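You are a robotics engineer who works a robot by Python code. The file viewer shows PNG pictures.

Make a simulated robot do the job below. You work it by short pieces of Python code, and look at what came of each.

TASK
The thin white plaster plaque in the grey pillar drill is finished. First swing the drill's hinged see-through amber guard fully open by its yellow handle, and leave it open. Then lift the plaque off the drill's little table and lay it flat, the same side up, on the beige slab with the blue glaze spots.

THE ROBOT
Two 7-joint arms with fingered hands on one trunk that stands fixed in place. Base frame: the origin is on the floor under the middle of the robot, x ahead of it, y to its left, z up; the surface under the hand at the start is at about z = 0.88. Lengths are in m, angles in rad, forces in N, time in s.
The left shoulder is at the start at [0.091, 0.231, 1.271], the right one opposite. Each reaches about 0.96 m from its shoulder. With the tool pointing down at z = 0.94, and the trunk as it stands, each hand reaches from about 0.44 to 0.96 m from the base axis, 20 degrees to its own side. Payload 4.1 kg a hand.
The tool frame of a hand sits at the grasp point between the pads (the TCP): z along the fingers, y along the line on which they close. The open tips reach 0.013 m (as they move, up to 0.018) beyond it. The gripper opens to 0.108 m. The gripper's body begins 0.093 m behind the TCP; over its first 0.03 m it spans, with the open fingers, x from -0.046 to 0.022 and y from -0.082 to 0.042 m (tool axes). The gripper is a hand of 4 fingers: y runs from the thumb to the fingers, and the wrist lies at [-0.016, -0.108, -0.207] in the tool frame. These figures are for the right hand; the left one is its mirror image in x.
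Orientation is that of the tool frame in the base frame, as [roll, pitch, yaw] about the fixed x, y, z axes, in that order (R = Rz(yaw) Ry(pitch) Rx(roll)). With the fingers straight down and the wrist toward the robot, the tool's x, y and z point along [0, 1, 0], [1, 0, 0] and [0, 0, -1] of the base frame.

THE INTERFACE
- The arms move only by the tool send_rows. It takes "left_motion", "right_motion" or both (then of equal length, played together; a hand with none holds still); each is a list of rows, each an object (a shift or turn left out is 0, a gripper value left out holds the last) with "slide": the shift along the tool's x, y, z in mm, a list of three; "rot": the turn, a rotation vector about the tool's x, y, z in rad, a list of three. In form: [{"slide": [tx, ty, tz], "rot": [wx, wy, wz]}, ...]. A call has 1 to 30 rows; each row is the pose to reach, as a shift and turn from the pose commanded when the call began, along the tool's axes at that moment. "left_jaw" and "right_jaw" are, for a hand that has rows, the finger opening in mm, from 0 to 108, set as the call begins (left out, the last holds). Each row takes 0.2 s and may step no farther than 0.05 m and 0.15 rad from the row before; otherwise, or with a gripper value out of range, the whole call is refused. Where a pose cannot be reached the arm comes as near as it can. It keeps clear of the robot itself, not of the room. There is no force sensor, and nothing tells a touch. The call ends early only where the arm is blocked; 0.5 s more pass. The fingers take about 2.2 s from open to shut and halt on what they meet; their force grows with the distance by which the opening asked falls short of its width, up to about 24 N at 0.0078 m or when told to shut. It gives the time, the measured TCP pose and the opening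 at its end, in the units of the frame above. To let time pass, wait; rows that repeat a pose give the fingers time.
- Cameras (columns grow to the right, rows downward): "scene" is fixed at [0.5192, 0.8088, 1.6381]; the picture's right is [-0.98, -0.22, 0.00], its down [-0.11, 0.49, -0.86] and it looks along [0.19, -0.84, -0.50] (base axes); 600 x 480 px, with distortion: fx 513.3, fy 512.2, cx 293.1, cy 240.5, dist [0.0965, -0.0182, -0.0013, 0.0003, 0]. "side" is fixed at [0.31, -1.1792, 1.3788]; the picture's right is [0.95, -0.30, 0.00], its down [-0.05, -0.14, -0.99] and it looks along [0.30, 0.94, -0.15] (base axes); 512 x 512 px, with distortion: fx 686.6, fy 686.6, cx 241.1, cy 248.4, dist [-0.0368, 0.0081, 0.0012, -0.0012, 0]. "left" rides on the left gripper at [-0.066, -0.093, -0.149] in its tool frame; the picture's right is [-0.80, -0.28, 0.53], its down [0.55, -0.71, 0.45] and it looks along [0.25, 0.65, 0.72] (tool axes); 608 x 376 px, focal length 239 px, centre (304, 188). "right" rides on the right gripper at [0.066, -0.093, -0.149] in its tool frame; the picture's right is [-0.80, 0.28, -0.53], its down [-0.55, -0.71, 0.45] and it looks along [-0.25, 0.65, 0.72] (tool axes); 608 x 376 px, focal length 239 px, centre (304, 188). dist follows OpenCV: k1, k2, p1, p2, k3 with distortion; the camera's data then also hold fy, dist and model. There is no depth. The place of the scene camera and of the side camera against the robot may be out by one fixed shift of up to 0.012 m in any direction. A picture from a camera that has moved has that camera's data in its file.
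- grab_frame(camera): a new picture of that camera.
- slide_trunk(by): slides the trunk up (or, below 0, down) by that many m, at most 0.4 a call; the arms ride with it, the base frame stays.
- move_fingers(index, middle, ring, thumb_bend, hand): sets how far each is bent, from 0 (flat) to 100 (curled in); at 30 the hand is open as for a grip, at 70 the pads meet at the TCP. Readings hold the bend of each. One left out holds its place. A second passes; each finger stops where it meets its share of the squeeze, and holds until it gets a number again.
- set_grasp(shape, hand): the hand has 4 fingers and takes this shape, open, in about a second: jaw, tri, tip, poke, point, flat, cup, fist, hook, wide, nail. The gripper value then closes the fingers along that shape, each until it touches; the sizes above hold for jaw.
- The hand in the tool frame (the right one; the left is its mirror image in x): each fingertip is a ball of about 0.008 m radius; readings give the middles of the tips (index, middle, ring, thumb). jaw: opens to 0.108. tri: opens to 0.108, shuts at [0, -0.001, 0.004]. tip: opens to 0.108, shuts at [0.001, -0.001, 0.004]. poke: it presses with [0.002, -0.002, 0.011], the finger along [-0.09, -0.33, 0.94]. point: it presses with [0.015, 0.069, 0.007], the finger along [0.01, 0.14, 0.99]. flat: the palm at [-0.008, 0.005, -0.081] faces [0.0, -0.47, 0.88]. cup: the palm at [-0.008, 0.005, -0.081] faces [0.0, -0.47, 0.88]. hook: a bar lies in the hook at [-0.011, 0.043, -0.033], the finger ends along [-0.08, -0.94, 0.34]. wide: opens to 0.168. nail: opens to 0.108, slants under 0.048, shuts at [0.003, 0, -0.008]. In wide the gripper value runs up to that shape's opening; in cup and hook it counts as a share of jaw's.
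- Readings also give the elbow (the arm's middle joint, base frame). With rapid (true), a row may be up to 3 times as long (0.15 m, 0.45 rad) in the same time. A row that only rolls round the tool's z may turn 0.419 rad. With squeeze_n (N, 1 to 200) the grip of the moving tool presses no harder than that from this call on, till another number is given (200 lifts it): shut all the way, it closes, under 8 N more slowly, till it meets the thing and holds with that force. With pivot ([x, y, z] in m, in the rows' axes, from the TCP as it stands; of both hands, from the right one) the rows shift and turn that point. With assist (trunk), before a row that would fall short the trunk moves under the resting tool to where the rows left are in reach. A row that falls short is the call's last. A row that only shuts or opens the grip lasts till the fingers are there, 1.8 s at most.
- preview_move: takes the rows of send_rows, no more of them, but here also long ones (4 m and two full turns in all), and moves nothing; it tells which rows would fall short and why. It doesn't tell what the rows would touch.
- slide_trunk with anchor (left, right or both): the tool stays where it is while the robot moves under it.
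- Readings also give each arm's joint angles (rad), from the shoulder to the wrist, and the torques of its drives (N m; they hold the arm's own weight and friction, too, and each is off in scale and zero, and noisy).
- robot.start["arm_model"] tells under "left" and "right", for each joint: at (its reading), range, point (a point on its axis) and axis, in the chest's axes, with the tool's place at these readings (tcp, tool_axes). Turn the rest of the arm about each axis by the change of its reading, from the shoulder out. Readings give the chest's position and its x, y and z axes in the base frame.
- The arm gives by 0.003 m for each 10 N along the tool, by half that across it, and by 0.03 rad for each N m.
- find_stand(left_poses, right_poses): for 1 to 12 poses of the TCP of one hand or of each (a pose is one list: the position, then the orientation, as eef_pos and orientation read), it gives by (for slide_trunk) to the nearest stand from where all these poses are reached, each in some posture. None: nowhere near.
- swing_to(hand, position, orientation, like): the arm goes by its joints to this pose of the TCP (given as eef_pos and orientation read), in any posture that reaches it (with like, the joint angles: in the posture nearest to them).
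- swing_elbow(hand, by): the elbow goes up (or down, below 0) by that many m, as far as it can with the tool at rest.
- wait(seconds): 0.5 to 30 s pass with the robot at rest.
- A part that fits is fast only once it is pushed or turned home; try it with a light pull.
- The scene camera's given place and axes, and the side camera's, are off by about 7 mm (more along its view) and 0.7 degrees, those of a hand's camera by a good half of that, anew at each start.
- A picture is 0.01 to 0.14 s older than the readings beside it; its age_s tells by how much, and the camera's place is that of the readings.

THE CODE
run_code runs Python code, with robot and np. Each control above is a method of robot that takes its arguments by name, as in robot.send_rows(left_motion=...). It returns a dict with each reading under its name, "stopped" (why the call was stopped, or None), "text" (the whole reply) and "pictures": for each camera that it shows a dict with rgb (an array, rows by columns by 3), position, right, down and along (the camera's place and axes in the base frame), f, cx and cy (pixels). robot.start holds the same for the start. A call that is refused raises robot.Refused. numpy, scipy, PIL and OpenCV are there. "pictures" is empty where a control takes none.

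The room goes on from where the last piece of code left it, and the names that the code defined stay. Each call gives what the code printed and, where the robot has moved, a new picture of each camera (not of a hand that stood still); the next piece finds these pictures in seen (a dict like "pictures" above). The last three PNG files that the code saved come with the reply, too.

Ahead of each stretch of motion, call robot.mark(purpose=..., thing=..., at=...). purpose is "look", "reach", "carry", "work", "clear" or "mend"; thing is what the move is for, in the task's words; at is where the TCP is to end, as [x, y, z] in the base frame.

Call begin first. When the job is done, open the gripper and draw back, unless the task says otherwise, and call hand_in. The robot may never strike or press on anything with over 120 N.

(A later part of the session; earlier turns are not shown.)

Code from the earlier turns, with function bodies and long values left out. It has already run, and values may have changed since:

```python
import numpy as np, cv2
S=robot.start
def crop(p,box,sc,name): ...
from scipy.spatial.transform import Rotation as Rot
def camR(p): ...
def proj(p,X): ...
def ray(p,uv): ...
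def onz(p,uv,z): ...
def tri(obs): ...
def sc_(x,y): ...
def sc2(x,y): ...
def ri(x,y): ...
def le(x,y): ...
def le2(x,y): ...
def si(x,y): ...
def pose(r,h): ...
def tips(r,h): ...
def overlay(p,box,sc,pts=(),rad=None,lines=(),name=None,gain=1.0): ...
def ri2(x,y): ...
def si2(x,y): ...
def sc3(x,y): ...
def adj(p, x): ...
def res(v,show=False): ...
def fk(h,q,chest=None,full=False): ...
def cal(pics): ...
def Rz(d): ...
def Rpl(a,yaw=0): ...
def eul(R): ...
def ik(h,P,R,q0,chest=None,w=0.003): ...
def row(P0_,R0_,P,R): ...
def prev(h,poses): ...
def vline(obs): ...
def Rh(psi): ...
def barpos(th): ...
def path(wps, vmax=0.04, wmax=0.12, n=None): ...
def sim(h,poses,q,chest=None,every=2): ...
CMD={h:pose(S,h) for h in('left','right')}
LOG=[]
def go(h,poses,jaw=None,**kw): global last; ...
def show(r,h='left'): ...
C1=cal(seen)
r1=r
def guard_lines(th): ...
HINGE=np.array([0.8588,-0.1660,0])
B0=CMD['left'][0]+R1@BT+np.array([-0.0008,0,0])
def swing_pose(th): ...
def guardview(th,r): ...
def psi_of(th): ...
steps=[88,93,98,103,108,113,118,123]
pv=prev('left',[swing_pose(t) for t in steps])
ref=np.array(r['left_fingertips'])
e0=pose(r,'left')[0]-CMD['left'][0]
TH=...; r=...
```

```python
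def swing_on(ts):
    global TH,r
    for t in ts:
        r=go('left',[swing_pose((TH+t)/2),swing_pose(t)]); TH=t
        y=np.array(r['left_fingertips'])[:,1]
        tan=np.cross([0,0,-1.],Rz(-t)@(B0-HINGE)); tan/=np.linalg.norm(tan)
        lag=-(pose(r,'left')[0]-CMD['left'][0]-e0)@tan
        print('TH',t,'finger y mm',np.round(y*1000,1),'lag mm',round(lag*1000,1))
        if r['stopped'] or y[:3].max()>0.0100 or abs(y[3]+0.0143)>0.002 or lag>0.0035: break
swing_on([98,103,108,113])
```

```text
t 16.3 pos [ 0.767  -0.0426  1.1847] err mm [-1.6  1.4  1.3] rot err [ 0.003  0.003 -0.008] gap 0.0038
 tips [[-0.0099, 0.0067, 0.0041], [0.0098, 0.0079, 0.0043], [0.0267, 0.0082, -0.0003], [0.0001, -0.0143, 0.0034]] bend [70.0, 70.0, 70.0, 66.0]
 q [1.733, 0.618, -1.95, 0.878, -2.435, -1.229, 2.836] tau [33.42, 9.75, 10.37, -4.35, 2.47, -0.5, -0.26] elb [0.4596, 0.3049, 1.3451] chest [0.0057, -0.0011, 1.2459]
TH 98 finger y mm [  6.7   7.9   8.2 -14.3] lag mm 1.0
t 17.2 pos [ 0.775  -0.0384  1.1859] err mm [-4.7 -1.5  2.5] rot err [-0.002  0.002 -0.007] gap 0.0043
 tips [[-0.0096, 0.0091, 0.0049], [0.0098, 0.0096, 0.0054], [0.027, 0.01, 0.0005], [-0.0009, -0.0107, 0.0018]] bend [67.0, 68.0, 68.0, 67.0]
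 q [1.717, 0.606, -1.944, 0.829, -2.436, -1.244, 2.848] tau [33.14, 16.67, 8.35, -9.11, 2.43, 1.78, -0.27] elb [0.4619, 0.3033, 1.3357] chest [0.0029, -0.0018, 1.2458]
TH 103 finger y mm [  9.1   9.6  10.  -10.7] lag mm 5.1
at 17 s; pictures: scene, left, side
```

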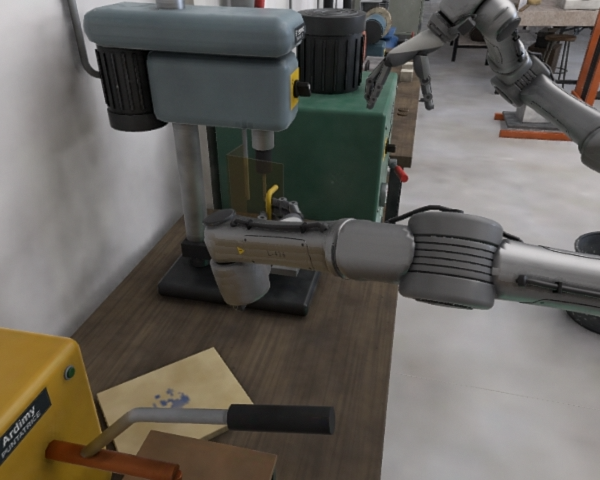

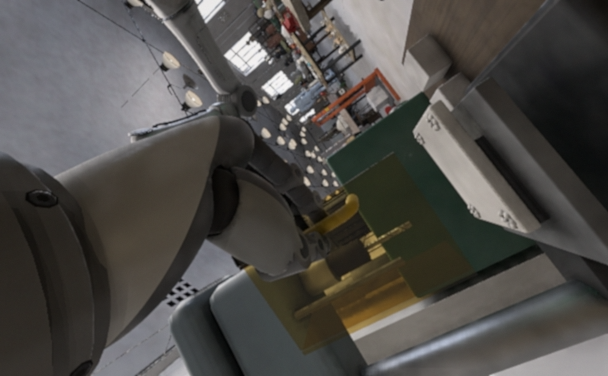

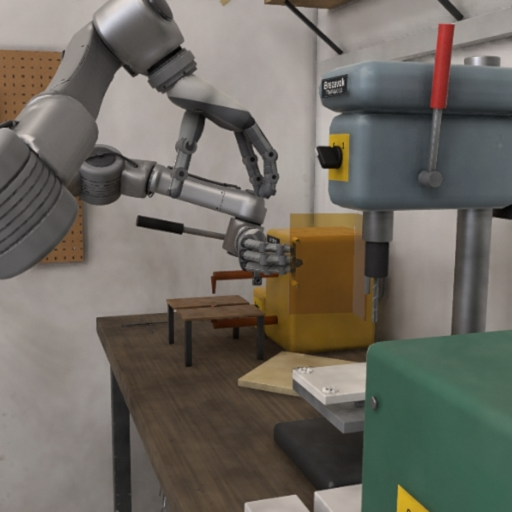

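```python
ra,rb=LOG[-2],LOG[-1]
P,R,pts,axs=fk('left',rb['left_joint angles'],rb['chest position'],True)
J=np.array([np.cross(axs[i],P-pts[i]) for i in range(7)])
dt=np.array(rb['left_joint torques'])-np.array(ra['left_joint torques'])
F=np.linalg.lstsq(J,dt,rcond=None)[0]; print('F by hand',F,'res',J@F-dt)
tan=np.cross([0,0,-1.],Rz(-100)@(B0-HINGE)); tan/=np.linalg.norm(tan); print(tan,F@tan)
guardview(100,r); PIC4=dict(seen); r4=r
```

```text
F by hand [8.72597327 6.74857706 1.02690645] res [-0.46997231 -0.00372553  0.57242262 -0.19262878  0.07645026 -0.23631068
 -0.16260597]
[0.83626691 0.54832259 0.        ] 10.997639917205019
at 17 s; pictures: a.png, b.png, c.png
```

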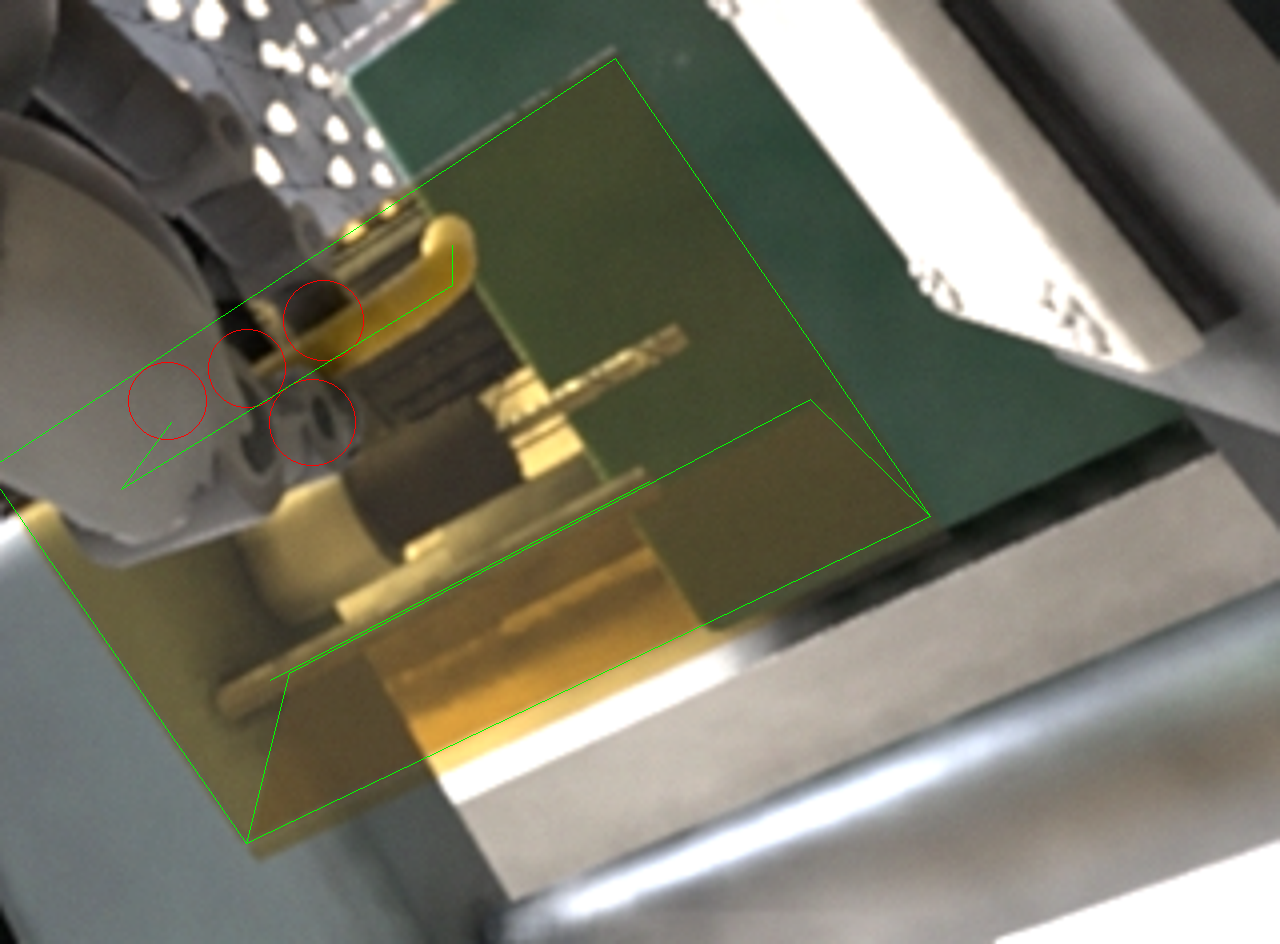

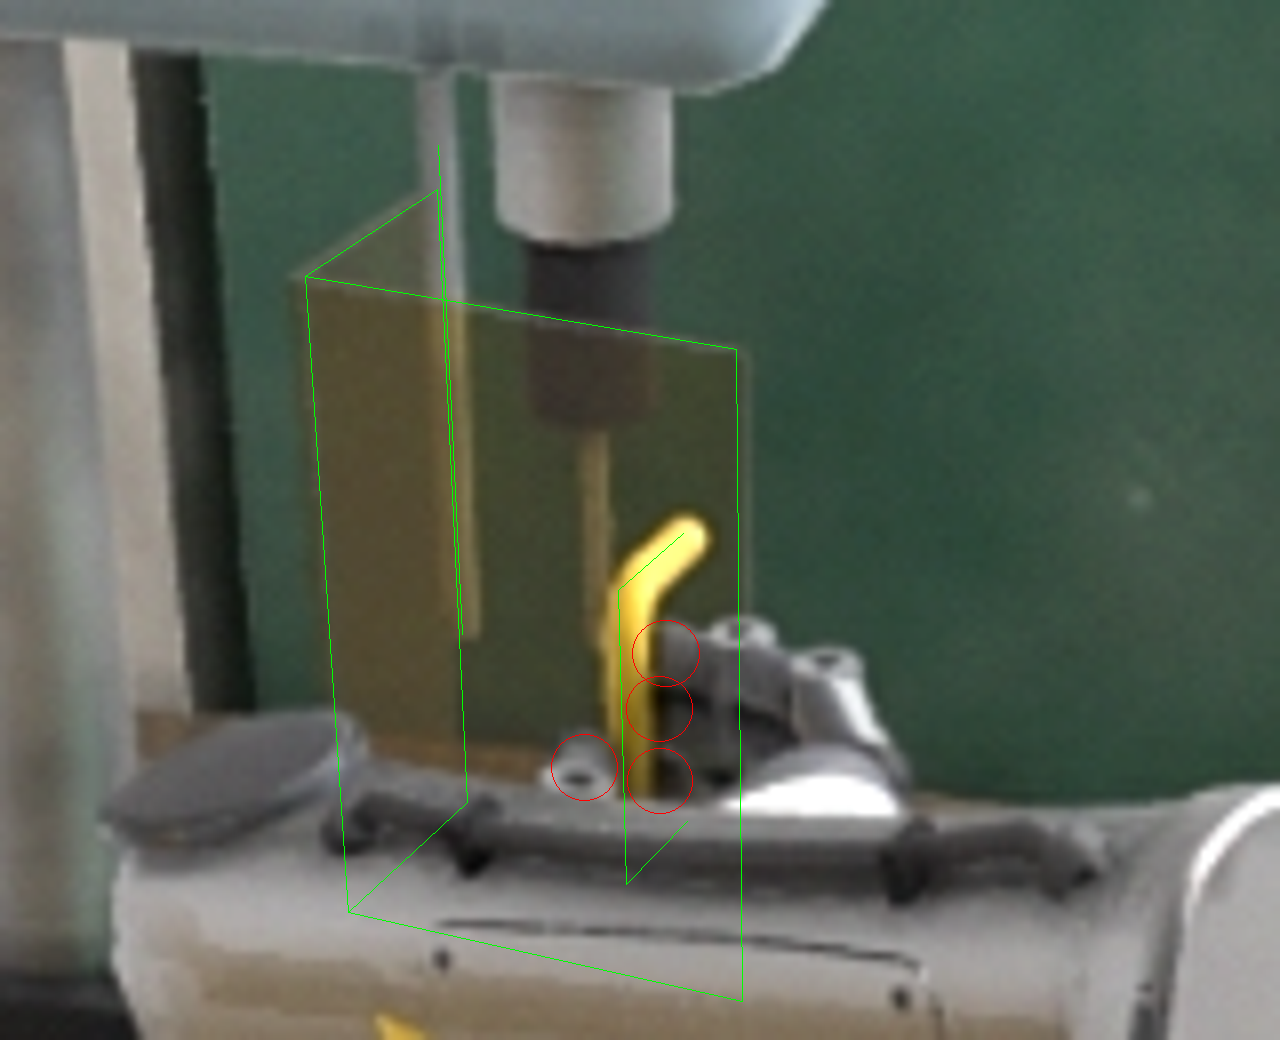

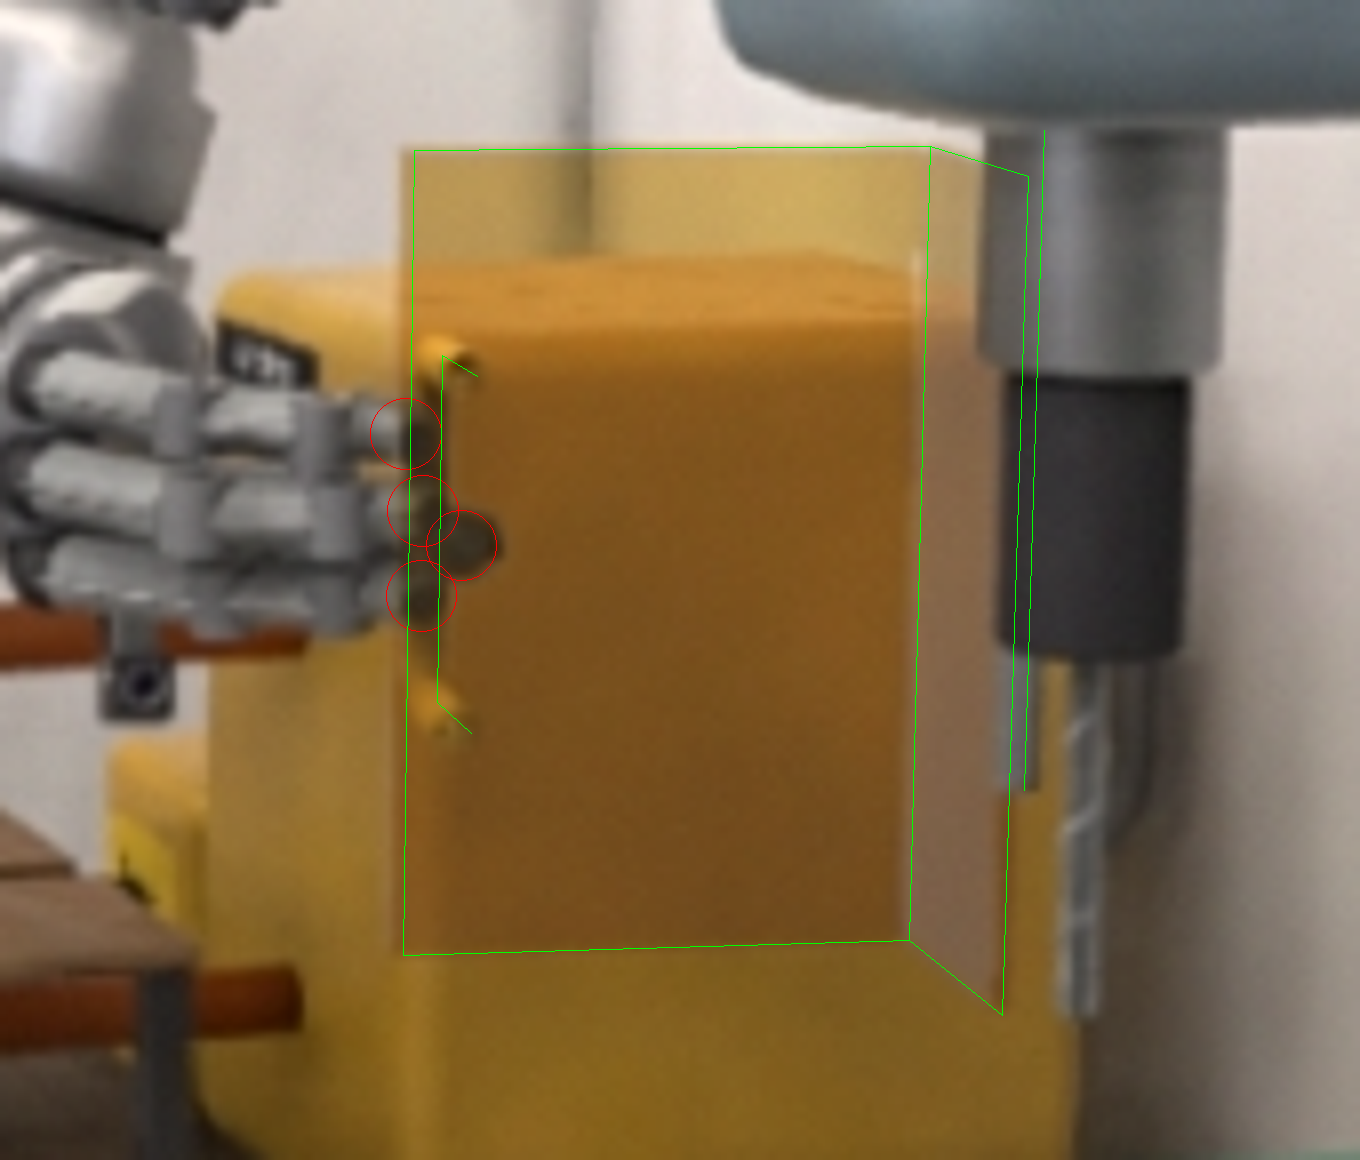

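```python
def frames(r,h='left'):
    P,R,pts,axs=fk(h,r[h+'_joint angles'],r['chest position'],True)
    return pts+np.array(r[h+'_eef_pos'])-P,axs
def circ(c,a,rad,n=24):
    u=np.cross(a,[0.3,0.5,0.8]);u/=np.linalg.norm(u);v=np.cross(a,u)
    return [c+rad*(np.cos(t)*u+np.sin(t)*v) for t in np.linspace(0,2*np.pi,n+1)]
def wrist_lines(r,h='left'):
    p,a=frames(r,h); w=p[5]
    L=[[p[3],p[4],w,p[6]],[w-0.1*a[5],w+0.1*a[5]]]
    for s in (-0.06,0,0.06): L.append(circ(w+s*a[5],a[5],0.045))
    pts=[w+s*a[5] for s in (0.02,0.04,0.06,0.08,0.1)]
    return pts,L
pts,L=wrist_lines(r4); overlay(cal(PIC4)['side'],(80,130,310,300),6,pts,None,L,name='a.png',gain=1.3)
pts,L=wrist_lines(r1); overlay(C1['side'],(80,200,340,370),5,pts,None,L,name='b.png',gain=1.3)
pts,L=wrist_lines(S,'right'); overlay(C1['scene'],(340,0,600,170),5,pts,None,L,name='c.png',gain=1.5)
print(frames(r4)[1][5],frames(r1)[1][5],frames(S,'right')[1][5])
```

```text
[ 0.2856172  -0.01555273  0.95822542] [ 0.16465618  0.5990417  -0.78361034] [ 0.6847105  -0.50992167  0.52073384]
at 17 s; pictures: a.png, b.png, c.png
```

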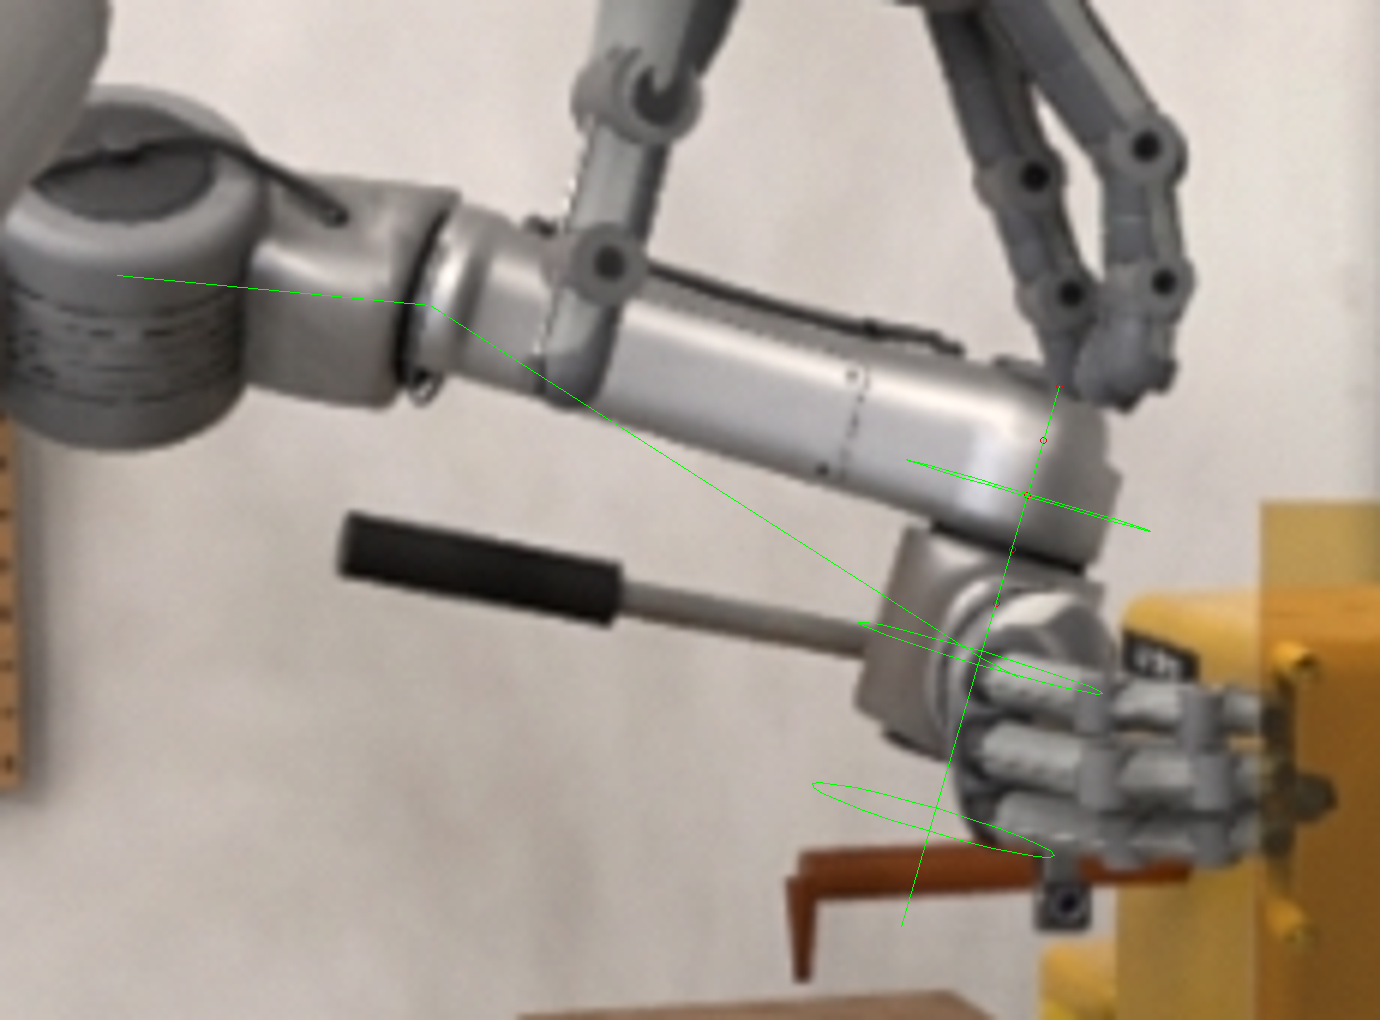

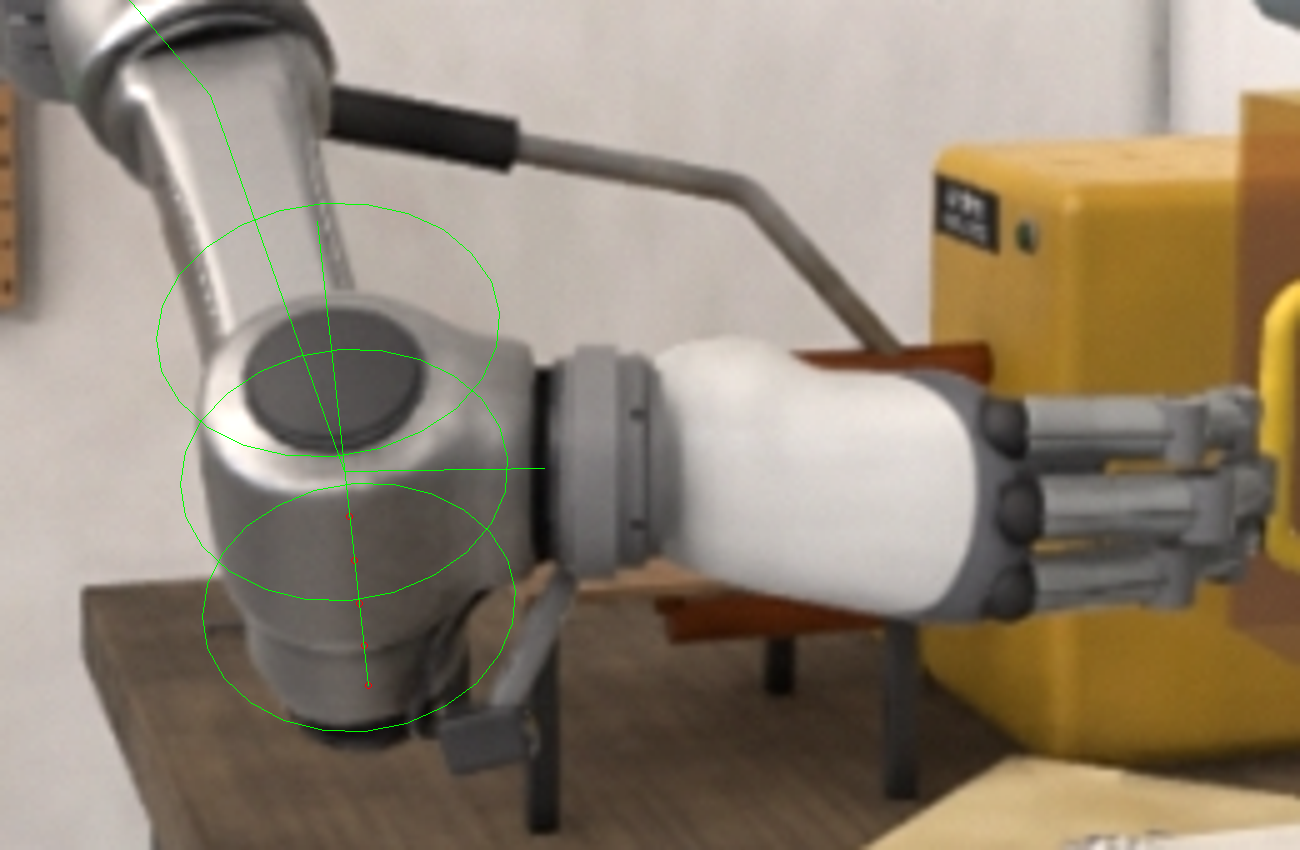

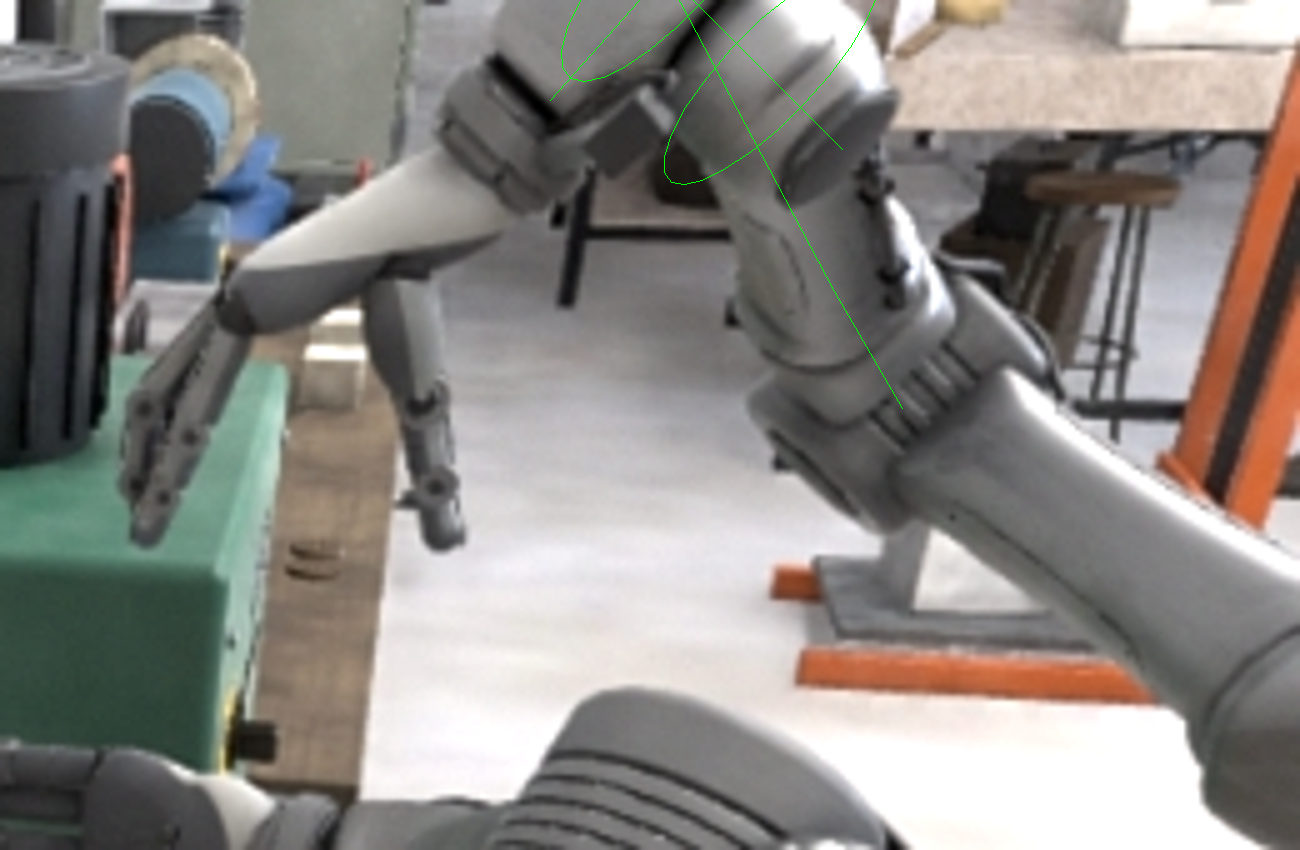

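```python
def seg(a,b,n): return [np.array(a)+(np.array(b)-np.array(a))*s for s in np.linspace(0,1,n)]
def hand_spheres(yf=0.085,yt=-0.085):
    Sp=[]
    for x0,x1 in((-0.012,-0.009),(0.012,0.01),(0.036,0.028)):
        Sp+=[(p,0.011) for p in seg((x0,0.03,-0.075),((x0+x1)/2,(0.03+yf)/2+0.012,-0.04),4)]+[(p,0.01) for p in seg(((x0+x1)/2,(0.03+yf)/2+0.012,-0.04),(x1,yf,-0.004),4)]
    Sp+=[(p,0.016) for p in seg((0.003,-0.04,-0.095),(0.005,(yt-0.04)/2,-0.05),4)]+[(p,0.011) for p in seg((0.005,(yt-0.04)/2,-0.05),(0.007,yt,-0.004),4)]
    for x in(-0.003,0.028): Sp+=[(p,0.021) for p in seg((x,0.022,-0.088),(x*0.6+0.006,-0.055,-0.13),6)]
    Sp+=[(np.array([-0.066,-0.093,-0.155]),0.02),(np.array([-0.035,-0.08,-0.16]),0.012)]
    return np.array([s[0] for s in Sp]),np.array([s[1] for s in Sp])
def body(q,chest,yf=0.085,yt=-0.085,off=np.array([0.005,0,-0.003])):
    P,R,p,a=fk('left',q,chest,True); P=P+off;p=p+off; w=p[5]
    hp,hr=hand_spheres(yf,yt); X=list(P+hp@R.T); rr=list(hr); nm=['hand']*len(rr)
    def cyl(c0,c1,rad,name,n=3):
        ax=(c1-c0)/np.linalg.norm(c1-c0)
        for c in seg(c0,c1,n):
            for x in circ(c,ax,rad,14)[:-1]+[c]: X.append(x);rr.append(0.0);nm.append(name)
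    cyl(w-0.042*a[5],w+0.037*a[5],0.041,'w6'); cyl(w+0.037*a[5],w+0.102*a[5],0.036,'w5')
    cyl(w,w-0.08*a[6],0.036,'fl',4)
    for c in seg(w+0.068*a[5],p[4],8): X.append(c);rr.append(0.043);nm.append('fore')
    for c in seg(p[4],p[3],3): X.append(c);rr.append(0.07);nm.append('elb')
    return np.array(X),np.array(rr),nm
def dbox(X,lo,hi):
    d=np.maximum(np.array(lo)-X,X-np.array(hi)); return np.linalg.norm(np.maximum(d,0),axis=1)+np.minimum(d.max(1),0)
def obst(X):
    Xg=(X-HINGE)@Rz(100).T+HINGE
    D={'guard':np.minimum.reduce([dbox(Xg,(0.783,-0.286,1.098),(0.789,-0.163,1.282)),dbox(Xg,(0.783,-0.169,1.098),(0.86,-0.163,1.282)),dbox(Xg,(0.743,-0.276,1.144),(0.785,-0.264,1.236))]),
     'head':np.minimum(dbox(X,(0.769,-0.30,1.295),(1.1,-0.16,1.5)),dbox(X,(0.735,-0.25,1.355),(0.77,-0.21,1.405))),
     'bit':np.minimum.reduce([dbox(X,(0.834,-0.236,1.116),(0.844,-0.226,1.18)),dbox(X,(0.82,-0.251,1.175),(0.858,-0.212,1.23)),dbox(X,(0.815,-0.256,1.22),(0.864,-0.206,1.3))]),
     'table':np.minimum(dbox(X,(0.739,-0.329,0.98),(0.94,-0.132,1.0)),dbox(X,(0.71,-0.35,0.88),(1.1,-0.115,0.925))),
     'bench':X[:,2]-0.88+10*(X[:,0]<0.5),
     'welder':np.minimum.reduce([dbox(X,(0.655,0.335,0.88),(0.86,0.56,1.0)),dbox(X,(0.92,0.345,0.88),(1.25,0.6,1.19)),dbox(X,(0.565,0.43,1.17),(0.8,0.465,1.24)),dbox(X,(0.74,0.43,1.0),(0.93,0.465,1.2))]),
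     'rhand':dbox(X,(0.40,-0.37,1.325),(0.64,-0.225,1.6))}
    return D
def clear(q,chest,**k):
    X,rr,nm=body(q,chest,**k); out={}
    for n,d in obst(X).items():
        i=np.argmin(d-rr); out[n]=(int(round((d-rr)[i]*1000)),nm[i])
    return out
ch=np.array([0.0056,-0.002,1.245]); OFF=np.array([0.005,0,-0.003])
def Rg(a,yaw=0,roll=0): return Rz(yaw)@Rot.from_euler('x',roll,degrees=True).as_matrix()@Rpl(a)
for a,x,yaw in ((20,0.775,0),(25,0.78,0),(25,0.79,0),(25,0.79,5),(30,0.79,0),(30,0.80,0),(30,0.80,5),(35,0.80,0),(45,0.805,0)):
    R=Rg(a,yaw);P=np.array([x,-0.231,1.022])
    for qs in ([1.56,0,-1.16,0.66,1.5,-0.8,-0.8],[1.6,0.2,-1.5,0.7,-1.3,0.9,2.3]):
        q,e=ik('left',P-OFF,R,np.array(qs),ch,w=0.001); c=clear(q,ch)
        print(a,x,yaw,'e',round(e,4),np.round(q,2),{k:c[k] for k in('guard','head','bit','rhand')})
```

```text
20 0.775 0 e 0.0 [ 1.56  0.01 -1.15  0.72  1.54 -0.88 -0.75] {'guard': (7, 'w6'), 'head': (56, 'w6'), 'bit': (44, 'hand'), 'rhand': (68, 'w5')}
20 0.775 0 e 0.0005 [ 1.6  -0.11 -1.71  0.08 -0.61  0.92  1.72] {'guard': (-31, 'fore'), 'head': (42, 'w6'), 'bit': (44, 'hand'), 'rhand': (118, 'w6')}
25 0.78 0 e 0.0 [ 1.53  0.06 -1.2   0.85  1.43 -0.8  -0.65] {'guard': (21, 'w6'), 'head': (60, 'w6'), 'bit': (47, 'hand'), 'rhand': (86, 'w5')}
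25 0.78 0 e 0.0 [ 1.56 -0.01 -1.34  0.32 -1.13  0.8   1.85] {'guard': (-30, 'fore'), 'head': (63, 'w6'), 'bit': (47, 'hand'), 'rhand': (115, 'w6')}
25 0.79 0 e 0.0 [ 1.55  0.02 -1.18  0.74  1.48 -0.81 -0.74] {'guard': (11, 'w6'), 'head': (62, 'w6'), 'bit': (37, 'hand'), 'rhand': (79, 'w5')}
25 0.79 0 e 0.0001 [ 1.58 -0.11 -1.33  0.1  -1.02  0.85  1.69] {'guard': (-31, 'fore'), 'head': (48, 'w6'), 'bit': (37, 'hand'), 'rhand': (120, 'w6')}
25 0.79 5 e 0.0 [ 1.54  0.03 -1.22  0.8   1.37 -0.79 -0.56] {'guard': (22, 'w6'), 'head': (54, 'w6'), 'bit': (36, 'hand'), 'rhand': (86, 'fore')}
25 0.79 5 e 0.0 [ 1.58 -0.05 -1.36  0.24 -1.13  0.78  1.91] {'guard': (-30, 'fore'), 'head': (62, 'w6'), 'bit': (36, 'hand'), 'rhand': (108, 'w6')}
30 0.79 0 e 0.0 [ 1.51  0.08 -1.22  0.9   1.31 -0.74 -0.6 ] {'guard': (22, 'w6'), 'head': (63, 'w6'), 'bit': (45, 'hand'), 'rhand': (100, 'fore')}
30 0.79 0 e 0.0 [ 1.55  0.02 -1.35  0.4  -1.19  0.71  1.87] {'guard': (-27, 'fore'), 'head': (76, 'w6'), 'bit': (45, 'hand'), 'rhand': (113, 'w6')}
30 0.8 0 e 0.0 [ 1.52  0.04 -1.22  0.81  1.37 -0.74 -0.68] {'guard': (17, 'w6'), 'head': (64, 'w6'), 'bit': (36, 'hand'), 'rhand': (95, 'fore')}
30 0.8 0 e 0.0 [ 1.56 -0.04 -1.33  0.26 -1.12  0.74  1.76] {'guard': (-31, 'fore'), 'head': (62, 'w6'), 'bit': (36, 'hand'), 'rhand': (120, 'w6')}
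30 0.8 5 e 0.0 [ 1.52  0.04 -1.24  0.84  1.25 -0.74 -0.5 ] {'guard': (24, 'w6'), 'head': (57, 'w6'), 'bit': (34, 'hand'), 'rhand': (100, 'fore')}
30 0.8 5 e 0.0 [ 1.57 -0.02 -1.38  0.32 -1.2   0.69  1.95] {'guard': (-28, 'fore'), 'head': (72, 'w6'), 'bit': (34, 'hand'), 'rhand': (106, 'w6')}
35 0.8 0 e 0.0 [ 1.47  0.08 -1.23  0.93  1.18 -0.7  -0.56] {'guard': (24, 'w6'), 'head': (69, 'w6'), 'bit': (43, 'hand'), 'rhand': (115, 'fore')}
35 0.8 0 e 0.0 [ 1.54  0.04 -1.37  0.45 -1.24  0.62  1.89] {'guard': (-24, 'fore'), 'head': (85, 'w6'), 'bit': (43, 'hand'), 'rhand': (113, 'w6')}
45 0.805 0 e 0.0 [ 1.36  0.08 -1.16  1.03  0.8  -0.68 -0.45] {'guard': (39, 'w6'), 'head': (98, 'w6'), 'bit': (53, 'hand'), 'rhand': (139, 'w6')}
45 0.805 0 e 0.0 [ 1.55  0.11 -1.47  0.63 -1.43  0.43  2.08] {'guard': (-9, 'fore'), 'head': (110, 'fore'), 'bit': (53, 'hand'), 'rhand': (124, 'w6')}
at 17 s; pictures: none, as the robot has not moved
```

```python
qn=np.array(r4['left_joint angles'])
Pe,Re=swing_pose(101)
RET=[(Pe-d*Re[:,2],Re) for d in (0.008,0.025,0.05)]
Pb=np.array([0.70,0.025,1.18]);Rb=Rh(-42)
qb,e=ik('left',Pb-OFF,Rb,qn,ch); print(qb,e,clear(qb,ch,yf=0.1,yt=-0.095))
Rpre=Rg(27,4); Ppre=np.array([0.715,-0.231,1.075])
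qp,e=ik('left',Ppre-OFF,Rpre,np.array([1.54,0.03,-1.22,0.8,1.37,-0.79,-0.56]),ch); print(qp,e,clear(qp,ch,yf=0.1,yt=-0.095))
for s in np.linspace(0,1,11):
    q=qb+(qp-qb)*s; P,R=fk('left',q,ch); c=clear(q,ch,yf=0.1,yt=-0.095)
    print(round(s,1),np.round(P+OFF,3),np.round(R[:,2],2),{k:v[0] for k,v in c.items()})
```

```text
[ 1.77797174  0.98107022 -1.97190504  1.51851335 -2.22342119 -0.80060091
  2.47439413] 7.281390632158291e-05 {'guard': (116, 'hand'), 'head': (189, 'hand'), 'bit': (234, 'hand'), 'table': (210, 'hand'), 'bench': (214, 'hand'), 'welder': (63, 'elb'), 'rhand': (203, 'hand')}
[ 1.50554415  0.21629562 -1.20569617  1.32818776  1.09667447 -0.92028365
 -0.15839078] 6.968769697883988e-05 {'guard': (62, 'hand'), 'head': (93, 'w6'), 'bit': (96, 'hand'), 'table': (69, 'hand'), 'bench': (184, 'hand'), 'welder': (198, 'elb'), 'rhand': (72, 'w6')}
0.0 [0.7   0.025 1.18 ] [ 0.74 -0.67 -0.  ] {'guard': 116, 'head': 189, 'bit': 234, 'table': 210, 'bench': 214, 'welder': 63, 'rhand': 203}
0.1 [ 0.715 -0.026  1.242] [ 0.8  -0.58  0.18] {'guard': 74, 'head': 125, 'bit': 181, 'table': 251, 'bench': 238, 'welder': 65, 'rhand': 126}
0.2 [ 0.737 -0.058  1.294] [ 0.86 -0.42  0.28] {'guard': 57, 'head': 75, 'bit': 135, 'table': 247, 'bench': 265, 'welder': 77, 'rhand': 85}
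0.3 [ 0.765 -0.073  1.33 ] [ 0.93 -0.24  0.29] {'guard': 55, 'head': 31, 'bit': 104, 'table': 232, 'bench': 292, 'welder': 89, 'rhand': 98}
0.4 [ 0.795 -0.079  1.343] [ 0.98 -0.05  0.2 ] {'guard': 39, 'head': -18, 'bit': 89, 'table': 228, 'bench': 310, 'welder': 100, 'rhand': 119}
0.5 [ 0.822 -0.083  1.331] [0.99 0.09 0.04] {'guard': 21, 'head': -24, 'bit': 69, 'table': 226, 'bench': 305, 'welder': 105, 'rhand': 127}
0.6 [ 0.839 -0.092  1.296] [ 0.97  0.19 -0.17] {'guard': -5, 'head': -32, 'bit': 33, 'table': 221, 'bench': 307, 'welder': 115, 'rhand': 132}
0.7 [ 0.841 -0.11   1.244] [ 0.9   0.23 -0.38] {'guard': -16, 'head': -24, 'bit': -2, 'table': 215, 'bench': 310, 'welder': 131, 'rhand': 120}
0.8 [ 0.823 -0.14   1.182] [ 0.78  0.21 -0.59] {'guard': -13, 'head': 13, 'bit': -28, 'table': 180, 'bench': 282, 'welder': 151, 'rhand': 103}
0.9 [ 0.78  -0.181  1.123] [ 0.63  0.14 -0.76] {'guard': 1, 'head': 65, 'bit': 6, 'table': 115, 'bench': 234, 'welder': 173, 'rhand': 88}
1.0 [ 0.715 -0.231  1.075] [ 0.45  0.03 -0.89] {'guard': 62, 'head': 93, 'bit': 96, 'table': 69, 'bench': 184, 'welder': 198, 'rhand': 72}
at 17 s; pictures: none, as the robot has not moved
```

```python
def simc(poses,q,every=2,**k):
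    for i,(P,R) in enumerate(poses):
        q,e=ik('left',P-OFF,R,q,ch)
        if i%every==0 or i==len(poses)-1:
            c=clear(q,ch,**k); print(i,np.round(P,3),'e',round(e,4),np.round(q,2),{k_:v[0] for k_,v in c.items()})
    return q
Pm=np.array([0.675,-0.045,1.175]);Rm_=Rg(86,-8)
B1=path([(Pe,Re),(Pe-0.035*Re[:,2],Re),(np.array([0.715,0.0,1.182]),Rh(-44)),(Pm,Rm_)],0.028,0.11)
q=simc(B1,qn,yf=0.024,yt=-0.024)
print()
Ppre=np.array([0.705,-0.231,1.075])
B2=path([(Pm,Rm_),(np.array([0.662,-0.13,1.155]),Rg(72,14)),(np.array([0.67,-0.20,1.11]),Rg(46,14)),(Ppre,Rpre)],0.035,0.11)
q=simc(B2,q,yf=0.095,yt=-0.09)
print(prev('left',B1+B2[1::2])['text'])
```

```text
0 [ 0.771 -0.03   1.183] e 0.0 [ 1.73  0.64 -1.95  0.88 -2.43 -1.23  2.83] {'guard': 11, 'head': 138, 'bit': 170, 'table': 188, 'bench': 217, 'welder': 93, 'rhand': 233}
2 [ 0.735 -0.003  1.183] e 0.0 [ 1.77  0.8  -1.98  1.19 -2.37 -1.07  2.69] {'guard': 40, 'head': 167, 'bit': 207, 'table': 201, 'bench': 217, 'welder': 72, 'rhand': 240}
4 [ 0.708 -0.     1.181] e 0.0 [ 1.77  0.94 -1.94  1.51 -2.17 -0.73  2.44] {'guard': 62, 'head': 175, 'bit': 218, 'table': 204, 'bench': 216, 'welder': 65, 'rhand': 234}
6 [ 0.689 -0.008  1.179] e 0.0001 [ 1.65  1.01 -1.77  1.72 -1.79 -0.43  1.98] {'guard': 77, 'head': 174, 'bit': 217, 'table': 200, 'bench': 216, 'welder': 46, 'rhand': 219}
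8 [ 0.677 -0.027  1.177] e 0.0001 [ 1.75  0.92 -2.    1.89 -0.96 -0.64  1.24] {'guard': 78, 'head': 164, 'bit': 205, 'table': 191, 'bench': 218, 'welder': 72, 'rhand': 194}
10 [ 0.675 -0.045  1.175] e 0.0 [ 1.83  0.82 -2.08  1.97 -0.64 -0.83  1.06] {'guard': 73, 'head': 153, 'bit': 191, 'table': 182, 'bench': 220, 'welder': 107, 'rhand': 176}

0 [ 0.673 -0.052  1.174] e 0.0 [ 1.85  0.78 -2.1   1.99 -0.56 -0.89  1.02] {'guard': 104, 'head': 132, 'bit': 155, 'table': 174, 'bench': 221, 'welder': 120, 'rhand': 137}
2 [ 0.667 -0.081  1.169] e 0.0 [ 1.92  0.63 -2.09  2.03 -0.2  -1.11  0.94] {'guard': 110, 'head': 125, 'bit': 135, 'table': 166, 'bench': 246, 'welder': 173, 'rhand': 124}
4 [ 0.662 -0.122  1.158] e 0.0 [ 1.97  0.47 -2.01  1.98  0.15 -1.19  0.92] {'guard': 109, 'head': 126, 'bit': 121, 'table': 152, 'bench': 260, 'welder': 220, 'rhand': 111}
6 [ 0.664 -0.163  1.138] e 0.0 [ 1.96  0.41 -1.93  1.88  0.35 -1.04  0.92] {'guard': 101, 'head': 138, 'bit': 114, 'table': 136, 'bench': 243, 'welder': 231, 'rhand': 96}
8 [ 0.668 -0.192  1.117] e 0.0 [ 1.95  0.37 -1.88  1.76  0.54 -0.86  0.88] {'guard': 98, 'head': 146, 'bit': 112, 'table': 116, 'bench': 223, 'welder': 237, 'rhand': 67}
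10 [ 0.68  -0.215  1.095] e 0.0 [ 1.94  0.33 -1.87  1.62  0.81 -0.63  0.73] {'guard': 90, 'head': 141, 'bit': 120, 'table': 95, 'bench': 202, 'welder': 247, 'rhand': 49}
12 [ 0.7   -0.229  1.079] e 0.0001 [ 1.97  0.28 -1.92  1.45  1.24 -0.37  0.37] {'guard': 75, 'head': 113, 'bit': 110, 'table': 77, 'bench': 187, 'welder': 265, 'rhand': 55}
13 [ 0.705 -0.231  1.075] e 0.0001 [ 1.95  0.27 -1.9   1.4   1.42 -0.36  0.18] {'guard': 72, 'head': 104, 'bit': 105, 'table': 73, 'bench': 184, 'welder': 265, 'rhand': 60}
every row is in reach
left fingertips at the last pose, as now bent (base frame): [[0.698, -0.24, 1.067], [0.716, -0.239, 1.077], [0.729, -0.24, 1.088], [0.703, -0.219, 1.074]]
at 17 s; pictures: scene, side
```

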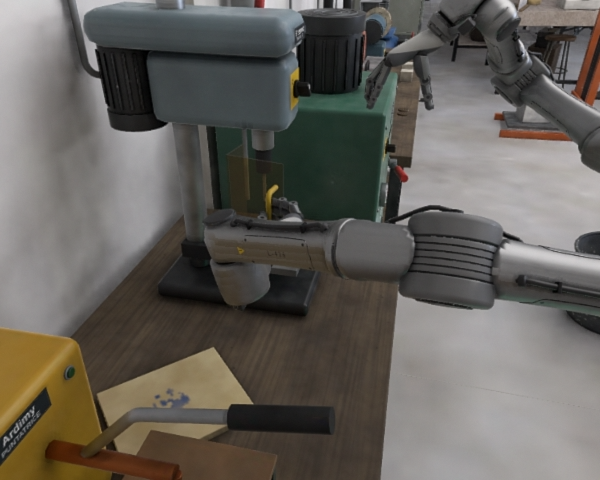

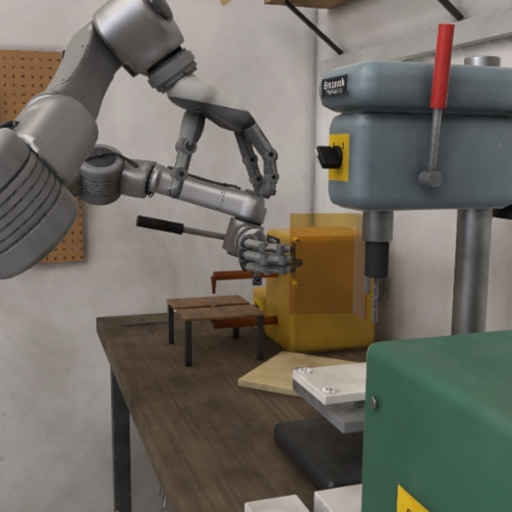

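```python
Pm=np.array([0.672,-0.075,1.18]);Rm_=Rg(92,-8)
B1=path([(Pe,Re),(Pe-0.030*Re[:,2],Re),(np.array([0.712,-0.018,1.188]),Rg(95,-46)),(Pm,Rm_)],0.026,0.10)
q=simc(B1,qn,yf=0.024,yt=-0.024)
robot.mark(purpose='clear',thing="the guard's yellow handle",at=Pm.tolist())
r=go('left',[(Pe,Re)],jaw=30)
assert r['left_finger_gap']>0.022
r=go('left',B1)
```

```text
0 [ 0.771 -0.03   1.183] e 0.0 [ 1.72  0.63 -1.95  0.87 -2.43 -1.23  2.84] {'guard': 10, 'head': 138, 'bit': 169, 'table': 187, 'bench': 217, 'welder': 94, 'rhand': 233}
2 [ 0.735 -0.015  1.186] e 0.0 [ 1.75  0.78 -1.96  1.17 -2.36 -1.08  2.66] {'guard': 29, 'head': 157, 'bit': 197, 'table': 197, 'bench': 214, 'welder': 71, 'rhand': 230}
4 [ 0.706 -0.02   1.188] e 0.0 [ 1.72  0.9  -1.89  1.47 -2.17 -0.79  2.37] {'guard': 51, 'head': 162, 'bit': 206, 'table': 200, 'bench': 209, 'welder': 56, 'rhand': 215}
6 [ 0.688 -0.031  1.188] e 0.0 [ 1.62  0.95 -1.75  1.67 -1.86 -0.52  1.97] {'guard': 67, 'head': 159, 'bit': 204, 'table': 197, 'bench': 208, 'welder': 40, 'rhand': 200}
8 [ 0.676 -0.05   1.185] e 0.0001 [ 1.6   0.9  -1.81  1.82 -1.16 -0.58  1.26] {'guard': 75, 'head': 152, 'bit': 194, 'table': 191, 'bench': 208, 'welder': 50, 'rhand': 178}
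10 [ 0.672 -0.07   1.181] e 0.0 [ 1.7   0.79 -1.94  1.93 -0.72 -0.85  0.93] {'guard': 74, 'head': 142, 'bit': 180, 'table': 182, 'bench': 208, 'welder': 87, 'rhand': 157}
11 [ 0.672 -0.075  1.18 ] e 0.0 [ 1.71  0.76 -1.95  1.94 -0.64 -0.9   0.88] {'guard': 74, 'head': 140, 'bit': 176, 'table': 179, 'bench': 209, 'welder': 95, 'rhand': 153}
t 17.9 pos [ 0.7751 -0.0364  1.1872] err mm [-0.1  3.3  3.8] rot err [-0.002 -0.004  0.001] gap 0.007
 tips [[-0.0102, 0.0119, 0.0055], [0.0104, 0.0115, 0.005], [0.027, 0.0134, 0.0013], [-0.0008, -0.012, 0.0018]] bend [65.0, 66.0, 66.0, 66.0]
 q [1.728, 0.614, -1.948, 0.852, -2.433, -1.229, 2.841] tau [30.27, 8.9, 7.87, -3.94, 1.42, -0.49, -0.12] elb [0.4615, 0.3052, 1.3416] chest [0.0059, -0.0005, 1.2471]
Traceback (most recent call last):
  File "code24", line 7, in <module>
    assert r['left_finger_gap']>0.022
           ^^^^^^^^^^^^^^^^^^^^^^^^^^
AssertionError
at 18 s; pictures: scene, left, side
```

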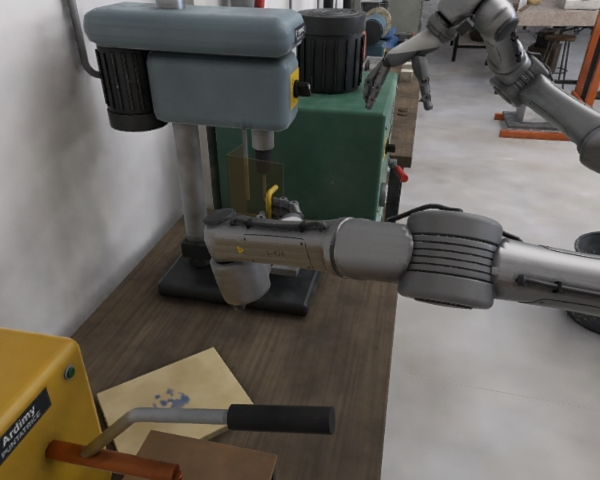

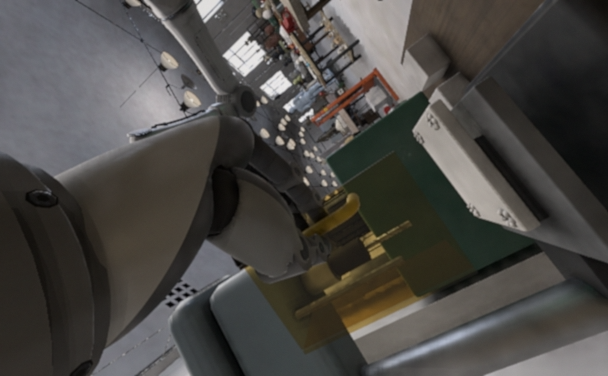

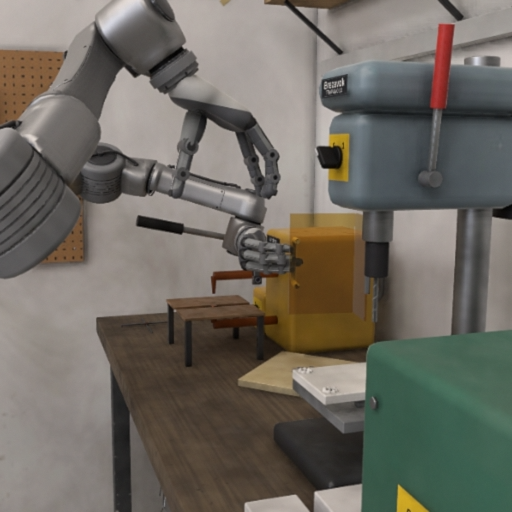

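```python
g=robot.grab_frame(camera='left'); print(g['text'])
overlay(cal(g['pictures'])['left'],(240,140,420,320),6,name='a.png',gain=1.7)
```

```text
taken
at 18 s; pictures: a.png
```

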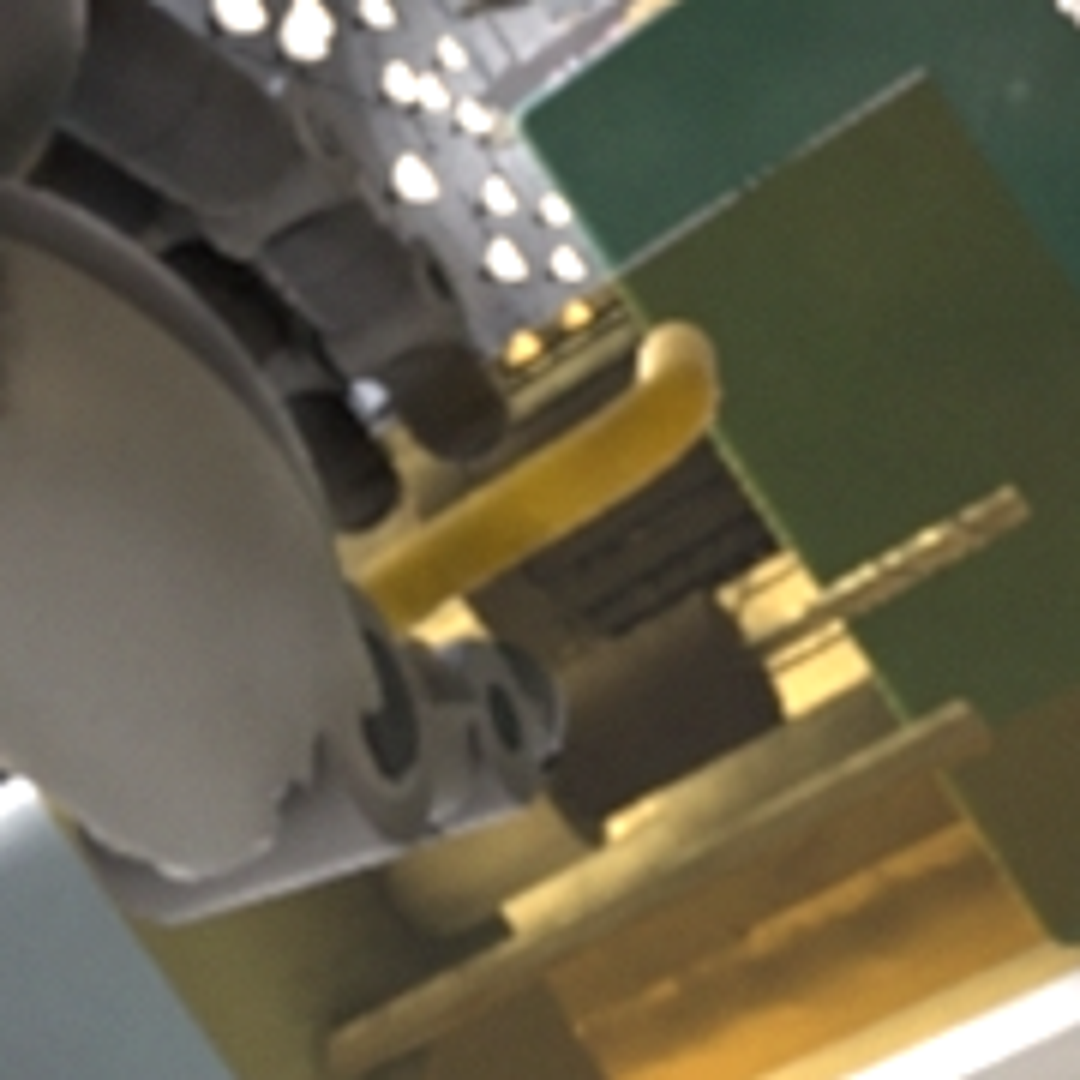

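```python
robot.mark(purpose='clear',thing="the guard's yellow handle",at=Pm.tolist())
r=go('left',B1)
r=robot.set_grasp(shape='wide',hand='left'); show(r); rw=r
```

```text
t 21.2 pos [ 0.6727 -0.0745  1.1821] err mm [0.7 0.5 2.1] rot err [-0.002  0.004  0.003] gap 0.0309
 tips [[-0.0085, 0.0228, 0.0045], [0.0102, 0.0233, 0.0052], [0.0278, 0.0237, -0.0002], [0.0014, -0.0229, 0.0023]] bend [58.0, 58.0, 59.0, 58.0]
 q [1.562, 0.777, -1.784, 1.944, -0.618, -0.841, 0.714] tau [24.76, 7.05, 10.72, 0.32, -0.29, -1.06, -0.06] elb [0.4478, 0.3786, 1.3032] chest [0.0047, -0.0027, 1.2469]
t 22.1 pos [ 0.671  -0.0744  1.1815] err mm [-1.   0.6  1.5] rot err [ 0.    -0.004  0.003] gap 0.1562
 tips [[-0.0092, 0.0894, -0.0171], [0.0093, 0.0901, -0.0182], [0.0276, 0.0904, -0.0199], [0.0098, -0.0878, -0.0125]] bend [14.0, 15.0, 12.0, 0.0]
 q [1.564, 0.777, -1.785, 1.944, -0.623, -0.841, 0.712] tau [24.21, 8.1, 11.37, 0.97, -0.19, -0.88, 0.0] elb [0.446, 0.3797, 1.3022] chest [0.0047, -0.0026, 1.2469]
at 22 s; pictures: scene, left, side
```

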